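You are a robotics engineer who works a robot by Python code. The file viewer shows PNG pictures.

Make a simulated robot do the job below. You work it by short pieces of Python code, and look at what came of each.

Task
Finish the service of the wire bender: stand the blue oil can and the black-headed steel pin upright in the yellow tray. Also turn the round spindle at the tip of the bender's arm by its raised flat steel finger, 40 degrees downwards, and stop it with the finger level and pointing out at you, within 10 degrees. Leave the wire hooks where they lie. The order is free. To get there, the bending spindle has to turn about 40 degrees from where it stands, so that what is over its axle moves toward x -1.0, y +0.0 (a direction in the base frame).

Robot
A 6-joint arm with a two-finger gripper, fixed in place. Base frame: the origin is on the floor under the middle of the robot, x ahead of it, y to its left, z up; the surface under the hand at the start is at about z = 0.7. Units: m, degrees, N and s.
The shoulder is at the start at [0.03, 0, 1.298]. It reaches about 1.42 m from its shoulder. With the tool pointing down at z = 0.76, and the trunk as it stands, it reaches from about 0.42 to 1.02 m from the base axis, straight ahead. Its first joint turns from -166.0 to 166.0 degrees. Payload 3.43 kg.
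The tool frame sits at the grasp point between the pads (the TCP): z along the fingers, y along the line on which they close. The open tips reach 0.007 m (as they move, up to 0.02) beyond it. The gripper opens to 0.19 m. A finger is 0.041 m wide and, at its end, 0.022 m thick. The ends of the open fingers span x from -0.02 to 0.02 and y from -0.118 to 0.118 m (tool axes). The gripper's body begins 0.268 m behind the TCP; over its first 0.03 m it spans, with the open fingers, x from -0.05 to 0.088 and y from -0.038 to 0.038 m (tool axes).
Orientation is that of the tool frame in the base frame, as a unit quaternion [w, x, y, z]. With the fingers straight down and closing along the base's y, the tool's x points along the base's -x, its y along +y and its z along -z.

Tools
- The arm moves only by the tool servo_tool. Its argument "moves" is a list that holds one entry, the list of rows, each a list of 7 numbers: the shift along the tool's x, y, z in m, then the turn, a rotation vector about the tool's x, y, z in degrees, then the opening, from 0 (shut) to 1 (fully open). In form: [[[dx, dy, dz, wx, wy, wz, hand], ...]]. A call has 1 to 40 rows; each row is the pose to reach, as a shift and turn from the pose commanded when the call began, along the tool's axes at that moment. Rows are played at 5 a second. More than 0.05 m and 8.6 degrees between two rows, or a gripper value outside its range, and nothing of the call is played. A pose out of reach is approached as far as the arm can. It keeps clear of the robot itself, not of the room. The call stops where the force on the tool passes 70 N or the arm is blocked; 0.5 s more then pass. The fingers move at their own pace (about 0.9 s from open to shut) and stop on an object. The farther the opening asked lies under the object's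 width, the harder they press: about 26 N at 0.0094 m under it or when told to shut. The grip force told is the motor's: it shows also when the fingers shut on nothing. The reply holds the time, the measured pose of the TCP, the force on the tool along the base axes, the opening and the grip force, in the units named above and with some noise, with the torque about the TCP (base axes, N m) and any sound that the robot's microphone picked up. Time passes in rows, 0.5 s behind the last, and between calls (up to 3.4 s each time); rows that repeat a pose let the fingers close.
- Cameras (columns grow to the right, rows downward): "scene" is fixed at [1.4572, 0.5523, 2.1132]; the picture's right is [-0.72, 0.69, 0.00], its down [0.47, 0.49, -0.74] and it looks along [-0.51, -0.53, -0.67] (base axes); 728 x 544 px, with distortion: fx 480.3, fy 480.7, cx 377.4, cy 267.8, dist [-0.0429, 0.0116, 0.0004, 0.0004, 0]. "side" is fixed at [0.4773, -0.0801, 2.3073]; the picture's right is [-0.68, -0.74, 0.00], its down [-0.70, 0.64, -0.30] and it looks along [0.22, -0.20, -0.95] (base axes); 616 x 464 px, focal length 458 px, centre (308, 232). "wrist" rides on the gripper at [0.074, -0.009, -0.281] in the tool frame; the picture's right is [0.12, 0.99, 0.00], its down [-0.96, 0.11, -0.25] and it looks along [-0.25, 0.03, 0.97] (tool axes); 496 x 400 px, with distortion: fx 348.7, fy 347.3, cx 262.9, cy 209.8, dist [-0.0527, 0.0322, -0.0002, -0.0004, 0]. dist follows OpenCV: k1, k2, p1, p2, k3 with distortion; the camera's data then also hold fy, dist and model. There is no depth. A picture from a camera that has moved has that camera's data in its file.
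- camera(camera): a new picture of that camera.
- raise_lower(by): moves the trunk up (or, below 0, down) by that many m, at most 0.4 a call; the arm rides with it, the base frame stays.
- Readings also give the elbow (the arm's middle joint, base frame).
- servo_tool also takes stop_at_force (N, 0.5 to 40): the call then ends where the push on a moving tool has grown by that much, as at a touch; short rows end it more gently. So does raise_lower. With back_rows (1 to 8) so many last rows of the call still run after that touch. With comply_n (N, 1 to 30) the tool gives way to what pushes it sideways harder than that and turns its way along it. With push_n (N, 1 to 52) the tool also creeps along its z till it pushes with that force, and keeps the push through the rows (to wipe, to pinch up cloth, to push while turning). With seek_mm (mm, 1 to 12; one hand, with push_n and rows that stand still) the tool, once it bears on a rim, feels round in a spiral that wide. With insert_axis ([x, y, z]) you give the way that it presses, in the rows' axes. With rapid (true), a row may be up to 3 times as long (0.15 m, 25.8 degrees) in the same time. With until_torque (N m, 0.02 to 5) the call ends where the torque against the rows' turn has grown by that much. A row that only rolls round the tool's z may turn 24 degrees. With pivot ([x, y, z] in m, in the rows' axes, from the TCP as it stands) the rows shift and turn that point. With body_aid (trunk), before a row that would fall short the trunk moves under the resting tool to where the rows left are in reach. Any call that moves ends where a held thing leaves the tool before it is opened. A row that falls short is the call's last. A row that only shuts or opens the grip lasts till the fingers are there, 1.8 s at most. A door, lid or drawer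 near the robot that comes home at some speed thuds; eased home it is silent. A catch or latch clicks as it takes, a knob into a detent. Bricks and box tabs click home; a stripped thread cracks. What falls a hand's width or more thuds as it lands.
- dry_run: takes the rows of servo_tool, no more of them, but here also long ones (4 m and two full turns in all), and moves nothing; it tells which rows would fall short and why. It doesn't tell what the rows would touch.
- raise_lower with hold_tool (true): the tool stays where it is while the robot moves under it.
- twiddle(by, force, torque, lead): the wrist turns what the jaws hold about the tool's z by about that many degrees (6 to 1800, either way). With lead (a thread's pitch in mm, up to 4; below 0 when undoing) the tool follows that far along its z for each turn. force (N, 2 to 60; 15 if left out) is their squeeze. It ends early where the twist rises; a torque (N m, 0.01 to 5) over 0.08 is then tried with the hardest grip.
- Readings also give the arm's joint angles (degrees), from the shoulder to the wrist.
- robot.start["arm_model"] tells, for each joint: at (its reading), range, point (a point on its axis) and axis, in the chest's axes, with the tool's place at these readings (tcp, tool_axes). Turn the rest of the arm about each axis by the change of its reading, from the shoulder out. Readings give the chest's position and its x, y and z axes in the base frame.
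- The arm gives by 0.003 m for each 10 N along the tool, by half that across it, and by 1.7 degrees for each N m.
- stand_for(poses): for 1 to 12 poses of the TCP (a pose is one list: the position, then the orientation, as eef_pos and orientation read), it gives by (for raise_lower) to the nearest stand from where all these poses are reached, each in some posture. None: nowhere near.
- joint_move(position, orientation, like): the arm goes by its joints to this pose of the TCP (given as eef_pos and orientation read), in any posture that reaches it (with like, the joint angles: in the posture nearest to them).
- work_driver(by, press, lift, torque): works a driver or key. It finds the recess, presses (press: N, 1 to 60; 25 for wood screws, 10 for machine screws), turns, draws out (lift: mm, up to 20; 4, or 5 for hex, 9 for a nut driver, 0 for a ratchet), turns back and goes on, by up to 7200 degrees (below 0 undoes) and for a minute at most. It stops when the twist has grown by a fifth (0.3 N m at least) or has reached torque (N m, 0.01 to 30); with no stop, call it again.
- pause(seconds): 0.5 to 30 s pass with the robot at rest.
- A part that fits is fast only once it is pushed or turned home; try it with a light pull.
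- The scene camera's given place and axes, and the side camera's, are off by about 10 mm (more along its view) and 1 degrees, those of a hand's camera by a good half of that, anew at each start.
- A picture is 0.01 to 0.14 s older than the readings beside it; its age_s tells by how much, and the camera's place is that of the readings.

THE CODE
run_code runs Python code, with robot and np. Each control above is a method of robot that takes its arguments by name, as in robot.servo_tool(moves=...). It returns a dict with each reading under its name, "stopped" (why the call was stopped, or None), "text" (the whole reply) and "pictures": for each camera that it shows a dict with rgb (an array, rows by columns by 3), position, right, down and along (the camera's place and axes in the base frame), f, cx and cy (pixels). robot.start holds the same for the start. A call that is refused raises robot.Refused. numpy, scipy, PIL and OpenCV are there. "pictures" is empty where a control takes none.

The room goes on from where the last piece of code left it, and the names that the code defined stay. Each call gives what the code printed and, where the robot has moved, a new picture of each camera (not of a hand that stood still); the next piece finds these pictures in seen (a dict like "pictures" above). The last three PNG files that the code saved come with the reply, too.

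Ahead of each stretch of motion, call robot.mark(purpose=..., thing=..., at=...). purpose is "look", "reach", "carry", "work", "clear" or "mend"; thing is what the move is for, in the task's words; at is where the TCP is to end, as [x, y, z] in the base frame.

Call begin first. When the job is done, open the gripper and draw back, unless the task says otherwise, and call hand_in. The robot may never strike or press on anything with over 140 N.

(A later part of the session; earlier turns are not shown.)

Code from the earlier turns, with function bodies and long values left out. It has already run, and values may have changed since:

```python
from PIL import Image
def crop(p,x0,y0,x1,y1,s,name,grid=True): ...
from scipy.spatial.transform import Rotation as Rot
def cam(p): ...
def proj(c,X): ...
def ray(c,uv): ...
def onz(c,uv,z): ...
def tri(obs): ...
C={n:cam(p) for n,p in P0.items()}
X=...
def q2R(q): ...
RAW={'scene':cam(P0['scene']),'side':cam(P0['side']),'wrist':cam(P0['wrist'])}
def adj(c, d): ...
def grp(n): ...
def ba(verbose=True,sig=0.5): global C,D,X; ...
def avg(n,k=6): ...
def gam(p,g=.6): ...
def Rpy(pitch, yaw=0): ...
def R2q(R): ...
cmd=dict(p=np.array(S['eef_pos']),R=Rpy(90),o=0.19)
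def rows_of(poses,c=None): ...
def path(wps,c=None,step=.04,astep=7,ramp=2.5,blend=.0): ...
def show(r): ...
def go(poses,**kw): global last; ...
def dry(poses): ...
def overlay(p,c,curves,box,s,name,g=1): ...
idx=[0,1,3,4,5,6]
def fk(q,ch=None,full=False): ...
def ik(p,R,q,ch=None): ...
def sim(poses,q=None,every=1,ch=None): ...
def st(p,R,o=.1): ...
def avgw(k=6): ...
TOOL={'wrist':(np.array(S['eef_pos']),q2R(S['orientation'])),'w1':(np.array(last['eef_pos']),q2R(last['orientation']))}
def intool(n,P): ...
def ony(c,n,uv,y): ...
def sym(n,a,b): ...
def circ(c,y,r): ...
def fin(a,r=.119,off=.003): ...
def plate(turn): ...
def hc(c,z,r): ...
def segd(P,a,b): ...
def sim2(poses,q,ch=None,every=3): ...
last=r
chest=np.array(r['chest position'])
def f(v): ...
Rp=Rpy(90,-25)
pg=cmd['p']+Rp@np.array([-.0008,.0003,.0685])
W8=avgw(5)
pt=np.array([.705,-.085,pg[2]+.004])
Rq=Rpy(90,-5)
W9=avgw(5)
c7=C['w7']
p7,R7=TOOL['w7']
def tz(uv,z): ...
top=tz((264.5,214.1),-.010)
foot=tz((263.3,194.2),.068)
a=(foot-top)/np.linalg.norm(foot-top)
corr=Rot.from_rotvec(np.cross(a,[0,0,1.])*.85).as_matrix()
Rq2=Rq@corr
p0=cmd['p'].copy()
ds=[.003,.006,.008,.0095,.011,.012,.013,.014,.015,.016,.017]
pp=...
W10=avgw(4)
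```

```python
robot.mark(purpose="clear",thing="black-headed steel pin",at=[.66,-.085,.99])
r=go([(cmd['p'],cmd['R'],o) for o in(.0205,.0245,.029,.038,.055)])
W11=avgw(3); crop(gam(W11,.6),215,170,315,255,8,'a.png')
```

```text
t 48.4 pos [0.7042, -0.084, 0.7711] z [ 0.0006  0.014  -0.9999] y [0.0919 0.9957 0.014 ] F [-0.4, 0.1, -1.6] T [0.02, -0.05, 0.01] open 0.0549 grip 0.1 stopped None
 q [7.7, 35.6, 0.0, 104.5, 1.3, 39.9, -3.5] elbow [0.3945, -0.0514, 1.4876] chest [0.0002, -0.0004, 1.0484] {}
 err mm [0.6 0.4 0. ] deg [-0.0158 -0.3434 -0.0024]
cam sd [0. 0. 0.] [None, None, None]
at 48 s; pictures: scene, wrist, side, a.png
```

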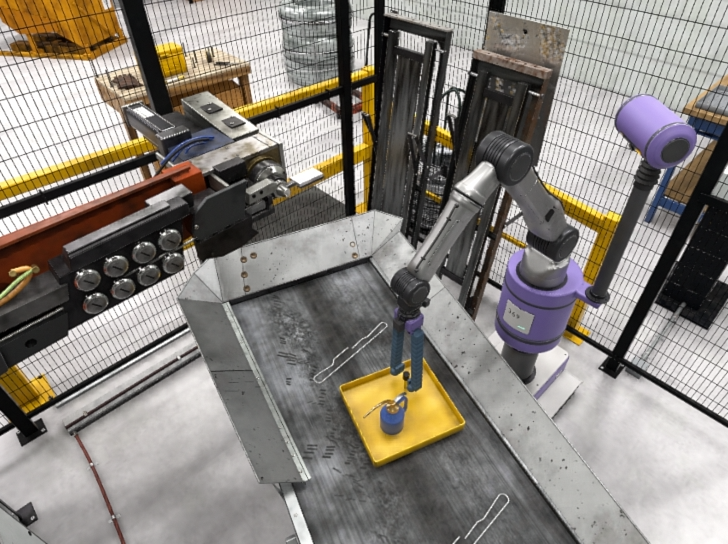

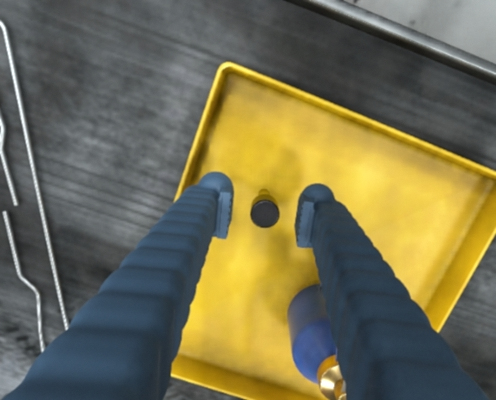

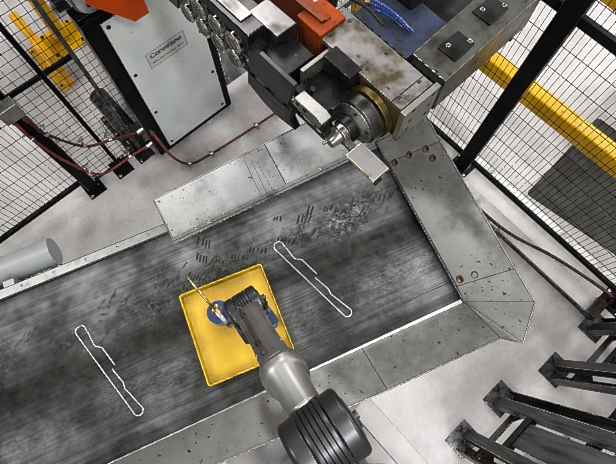

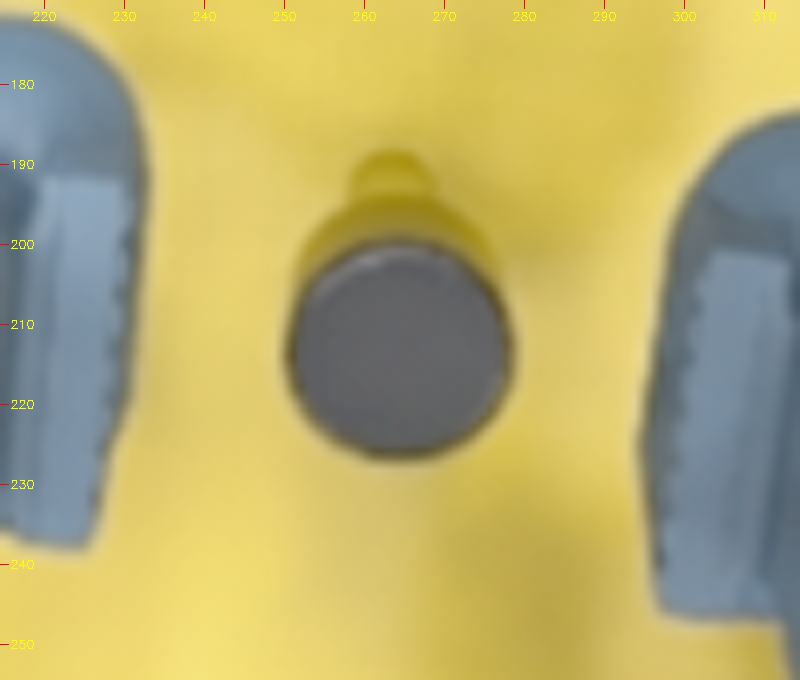

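```python
p0=cmd['p'].copy(); end=np.array([.66,-.085,.99])
pp=path([(p0+[0,0,.09],cmd['R'],.075),(end,Rq,.19)],blend=.03,step=.035)
r=go(pp)
E={n:avg(n,5) for n in('scene','side')}
for k,uv in(('in_near',None),): pass
plate0=np.array([X[k] for k in('f_in_near','f_out_near','f_out_far','f_in_far','f_in_near')])
m=(X['h1']+X['h2'])/2; d=X['h2']-X['h1']; L=np.linalg.norm(d); ax=m+np.array([d[2],0,-d[0]])*.866
overlay(E['scene'],C['scene'],[plate(40)],(270,150,340,205),14,'a.png')
overlay(E['side'],C['side'],[plate(40)],(320,125,400,195),12,'b.png')
crop(E['scene'],300,310,480,475,6,'c.png')
print(plate(40))
```

```text
t 50.6 pos [0.6596, -0.0863, 0.9905] z [ 0.0021  0.0019 -1.    ] y [0.0859 0.9963 0.0021] F [0.0, -0.3, 0.6] T [0.01, -0.01, -0.01] open 0.1898 grip 0.2 stopped None
 q [7.9, 19.7, 0.0, 98.6, 0.2, 61.5, -3.0] elbow [0.2585, -0.0316, 1.5741] chest [0.0002, -0.0004, 1.0484] {}
 err mm [-0.4 -1.3  0.5] deg [ 0.1095 -0.1195  0.0707]
[[ 0.7785 -0.4716  1.3785]
 [ 0.6916 -0.4718  1.3764]
 [ 0.6915 -0.5201  1.3764]
 [ 0.7752 -0.5194  1.3795]
 [ 0.7785 -0.4716  1.3785]]
at 51 s; pictures: scene, wrist, side, a.png, b.png, c.png
```

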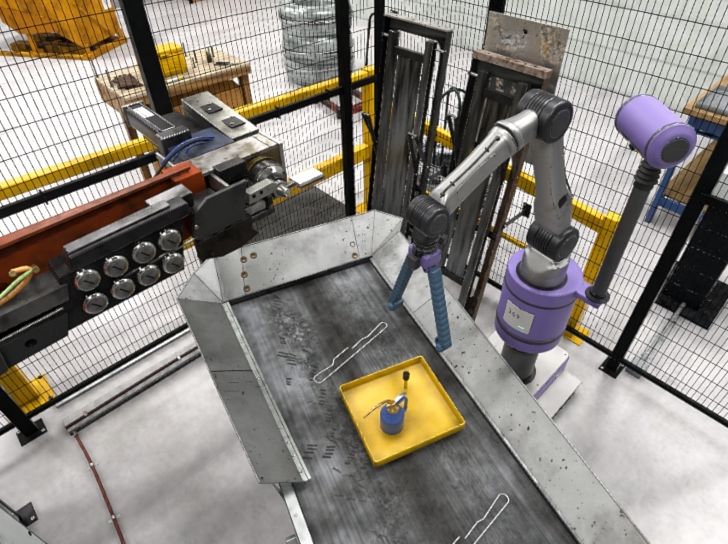

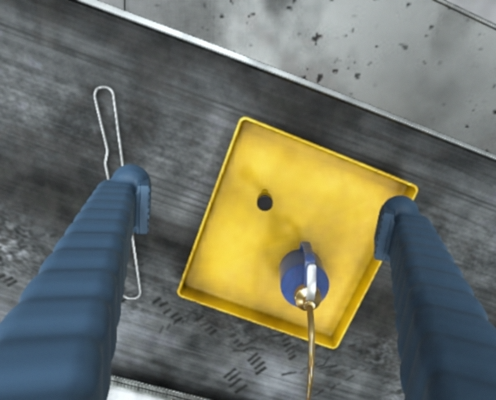

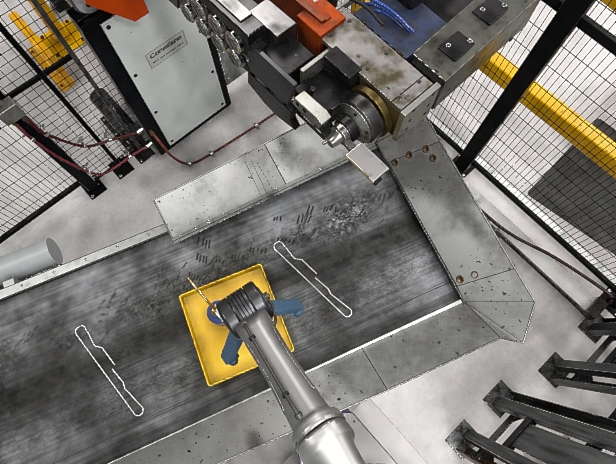

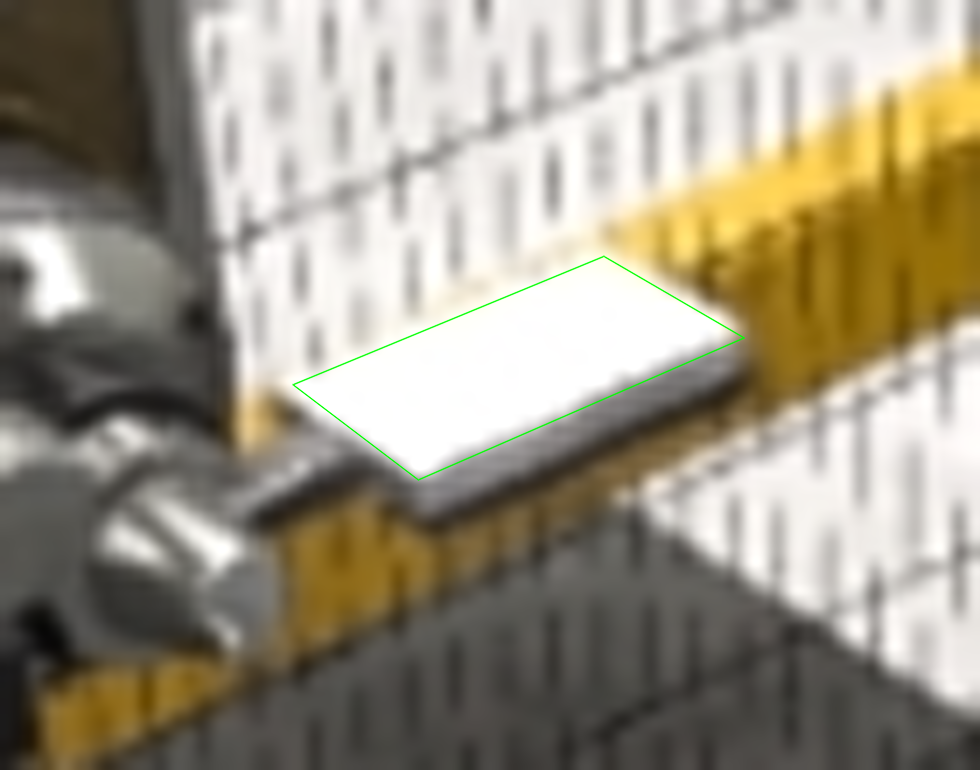

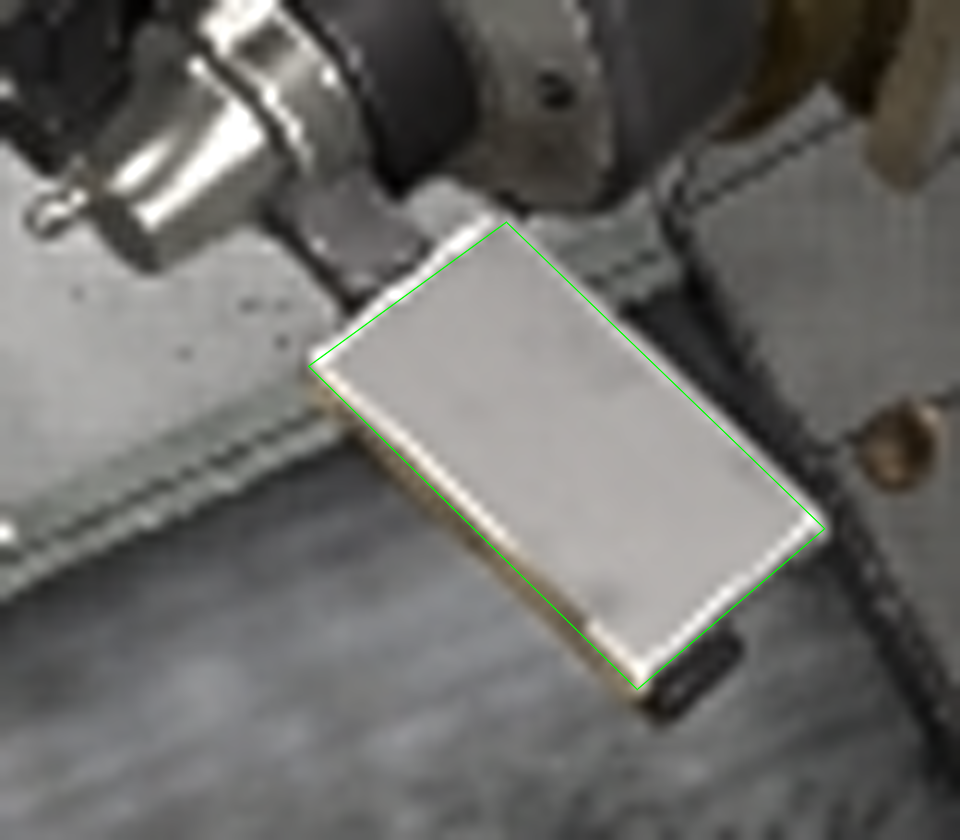

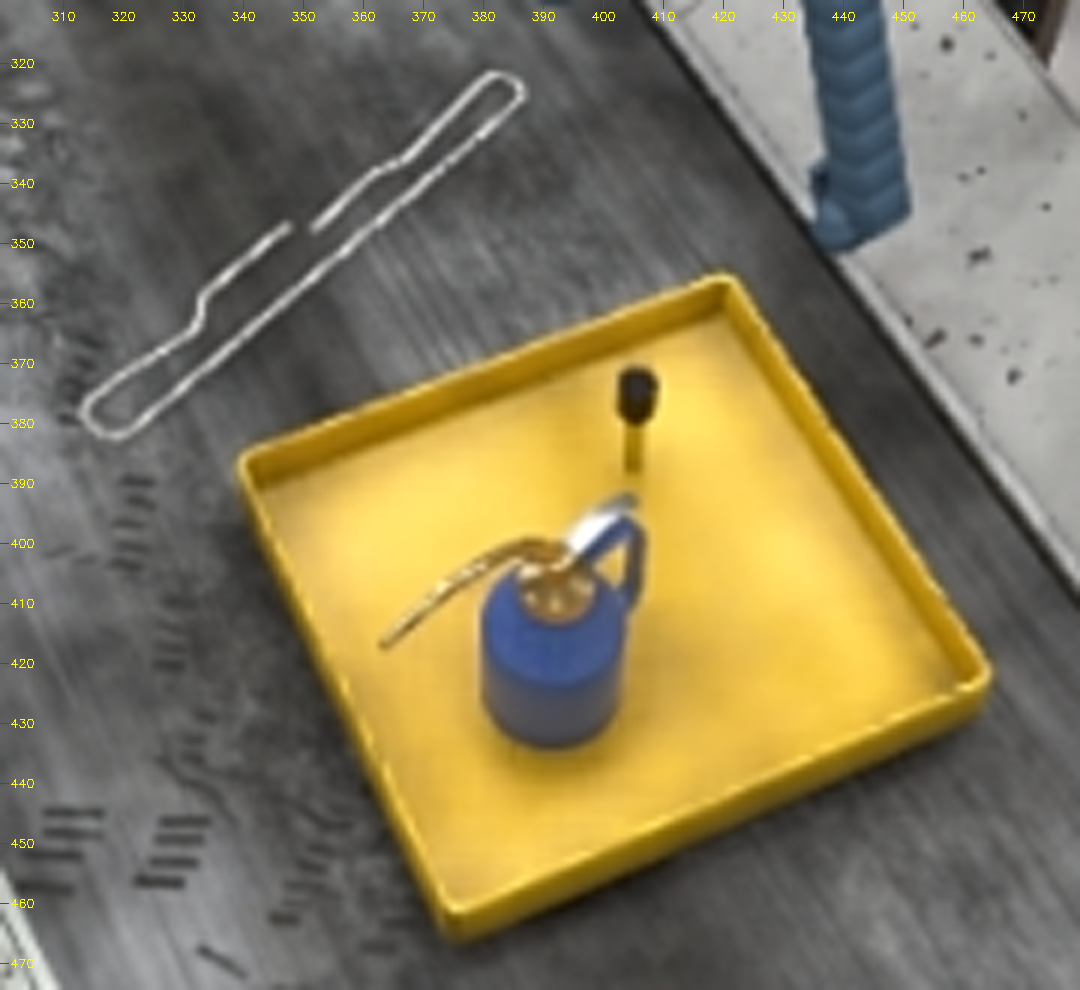

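Request:
hand_in()

```text
Handed in.
```

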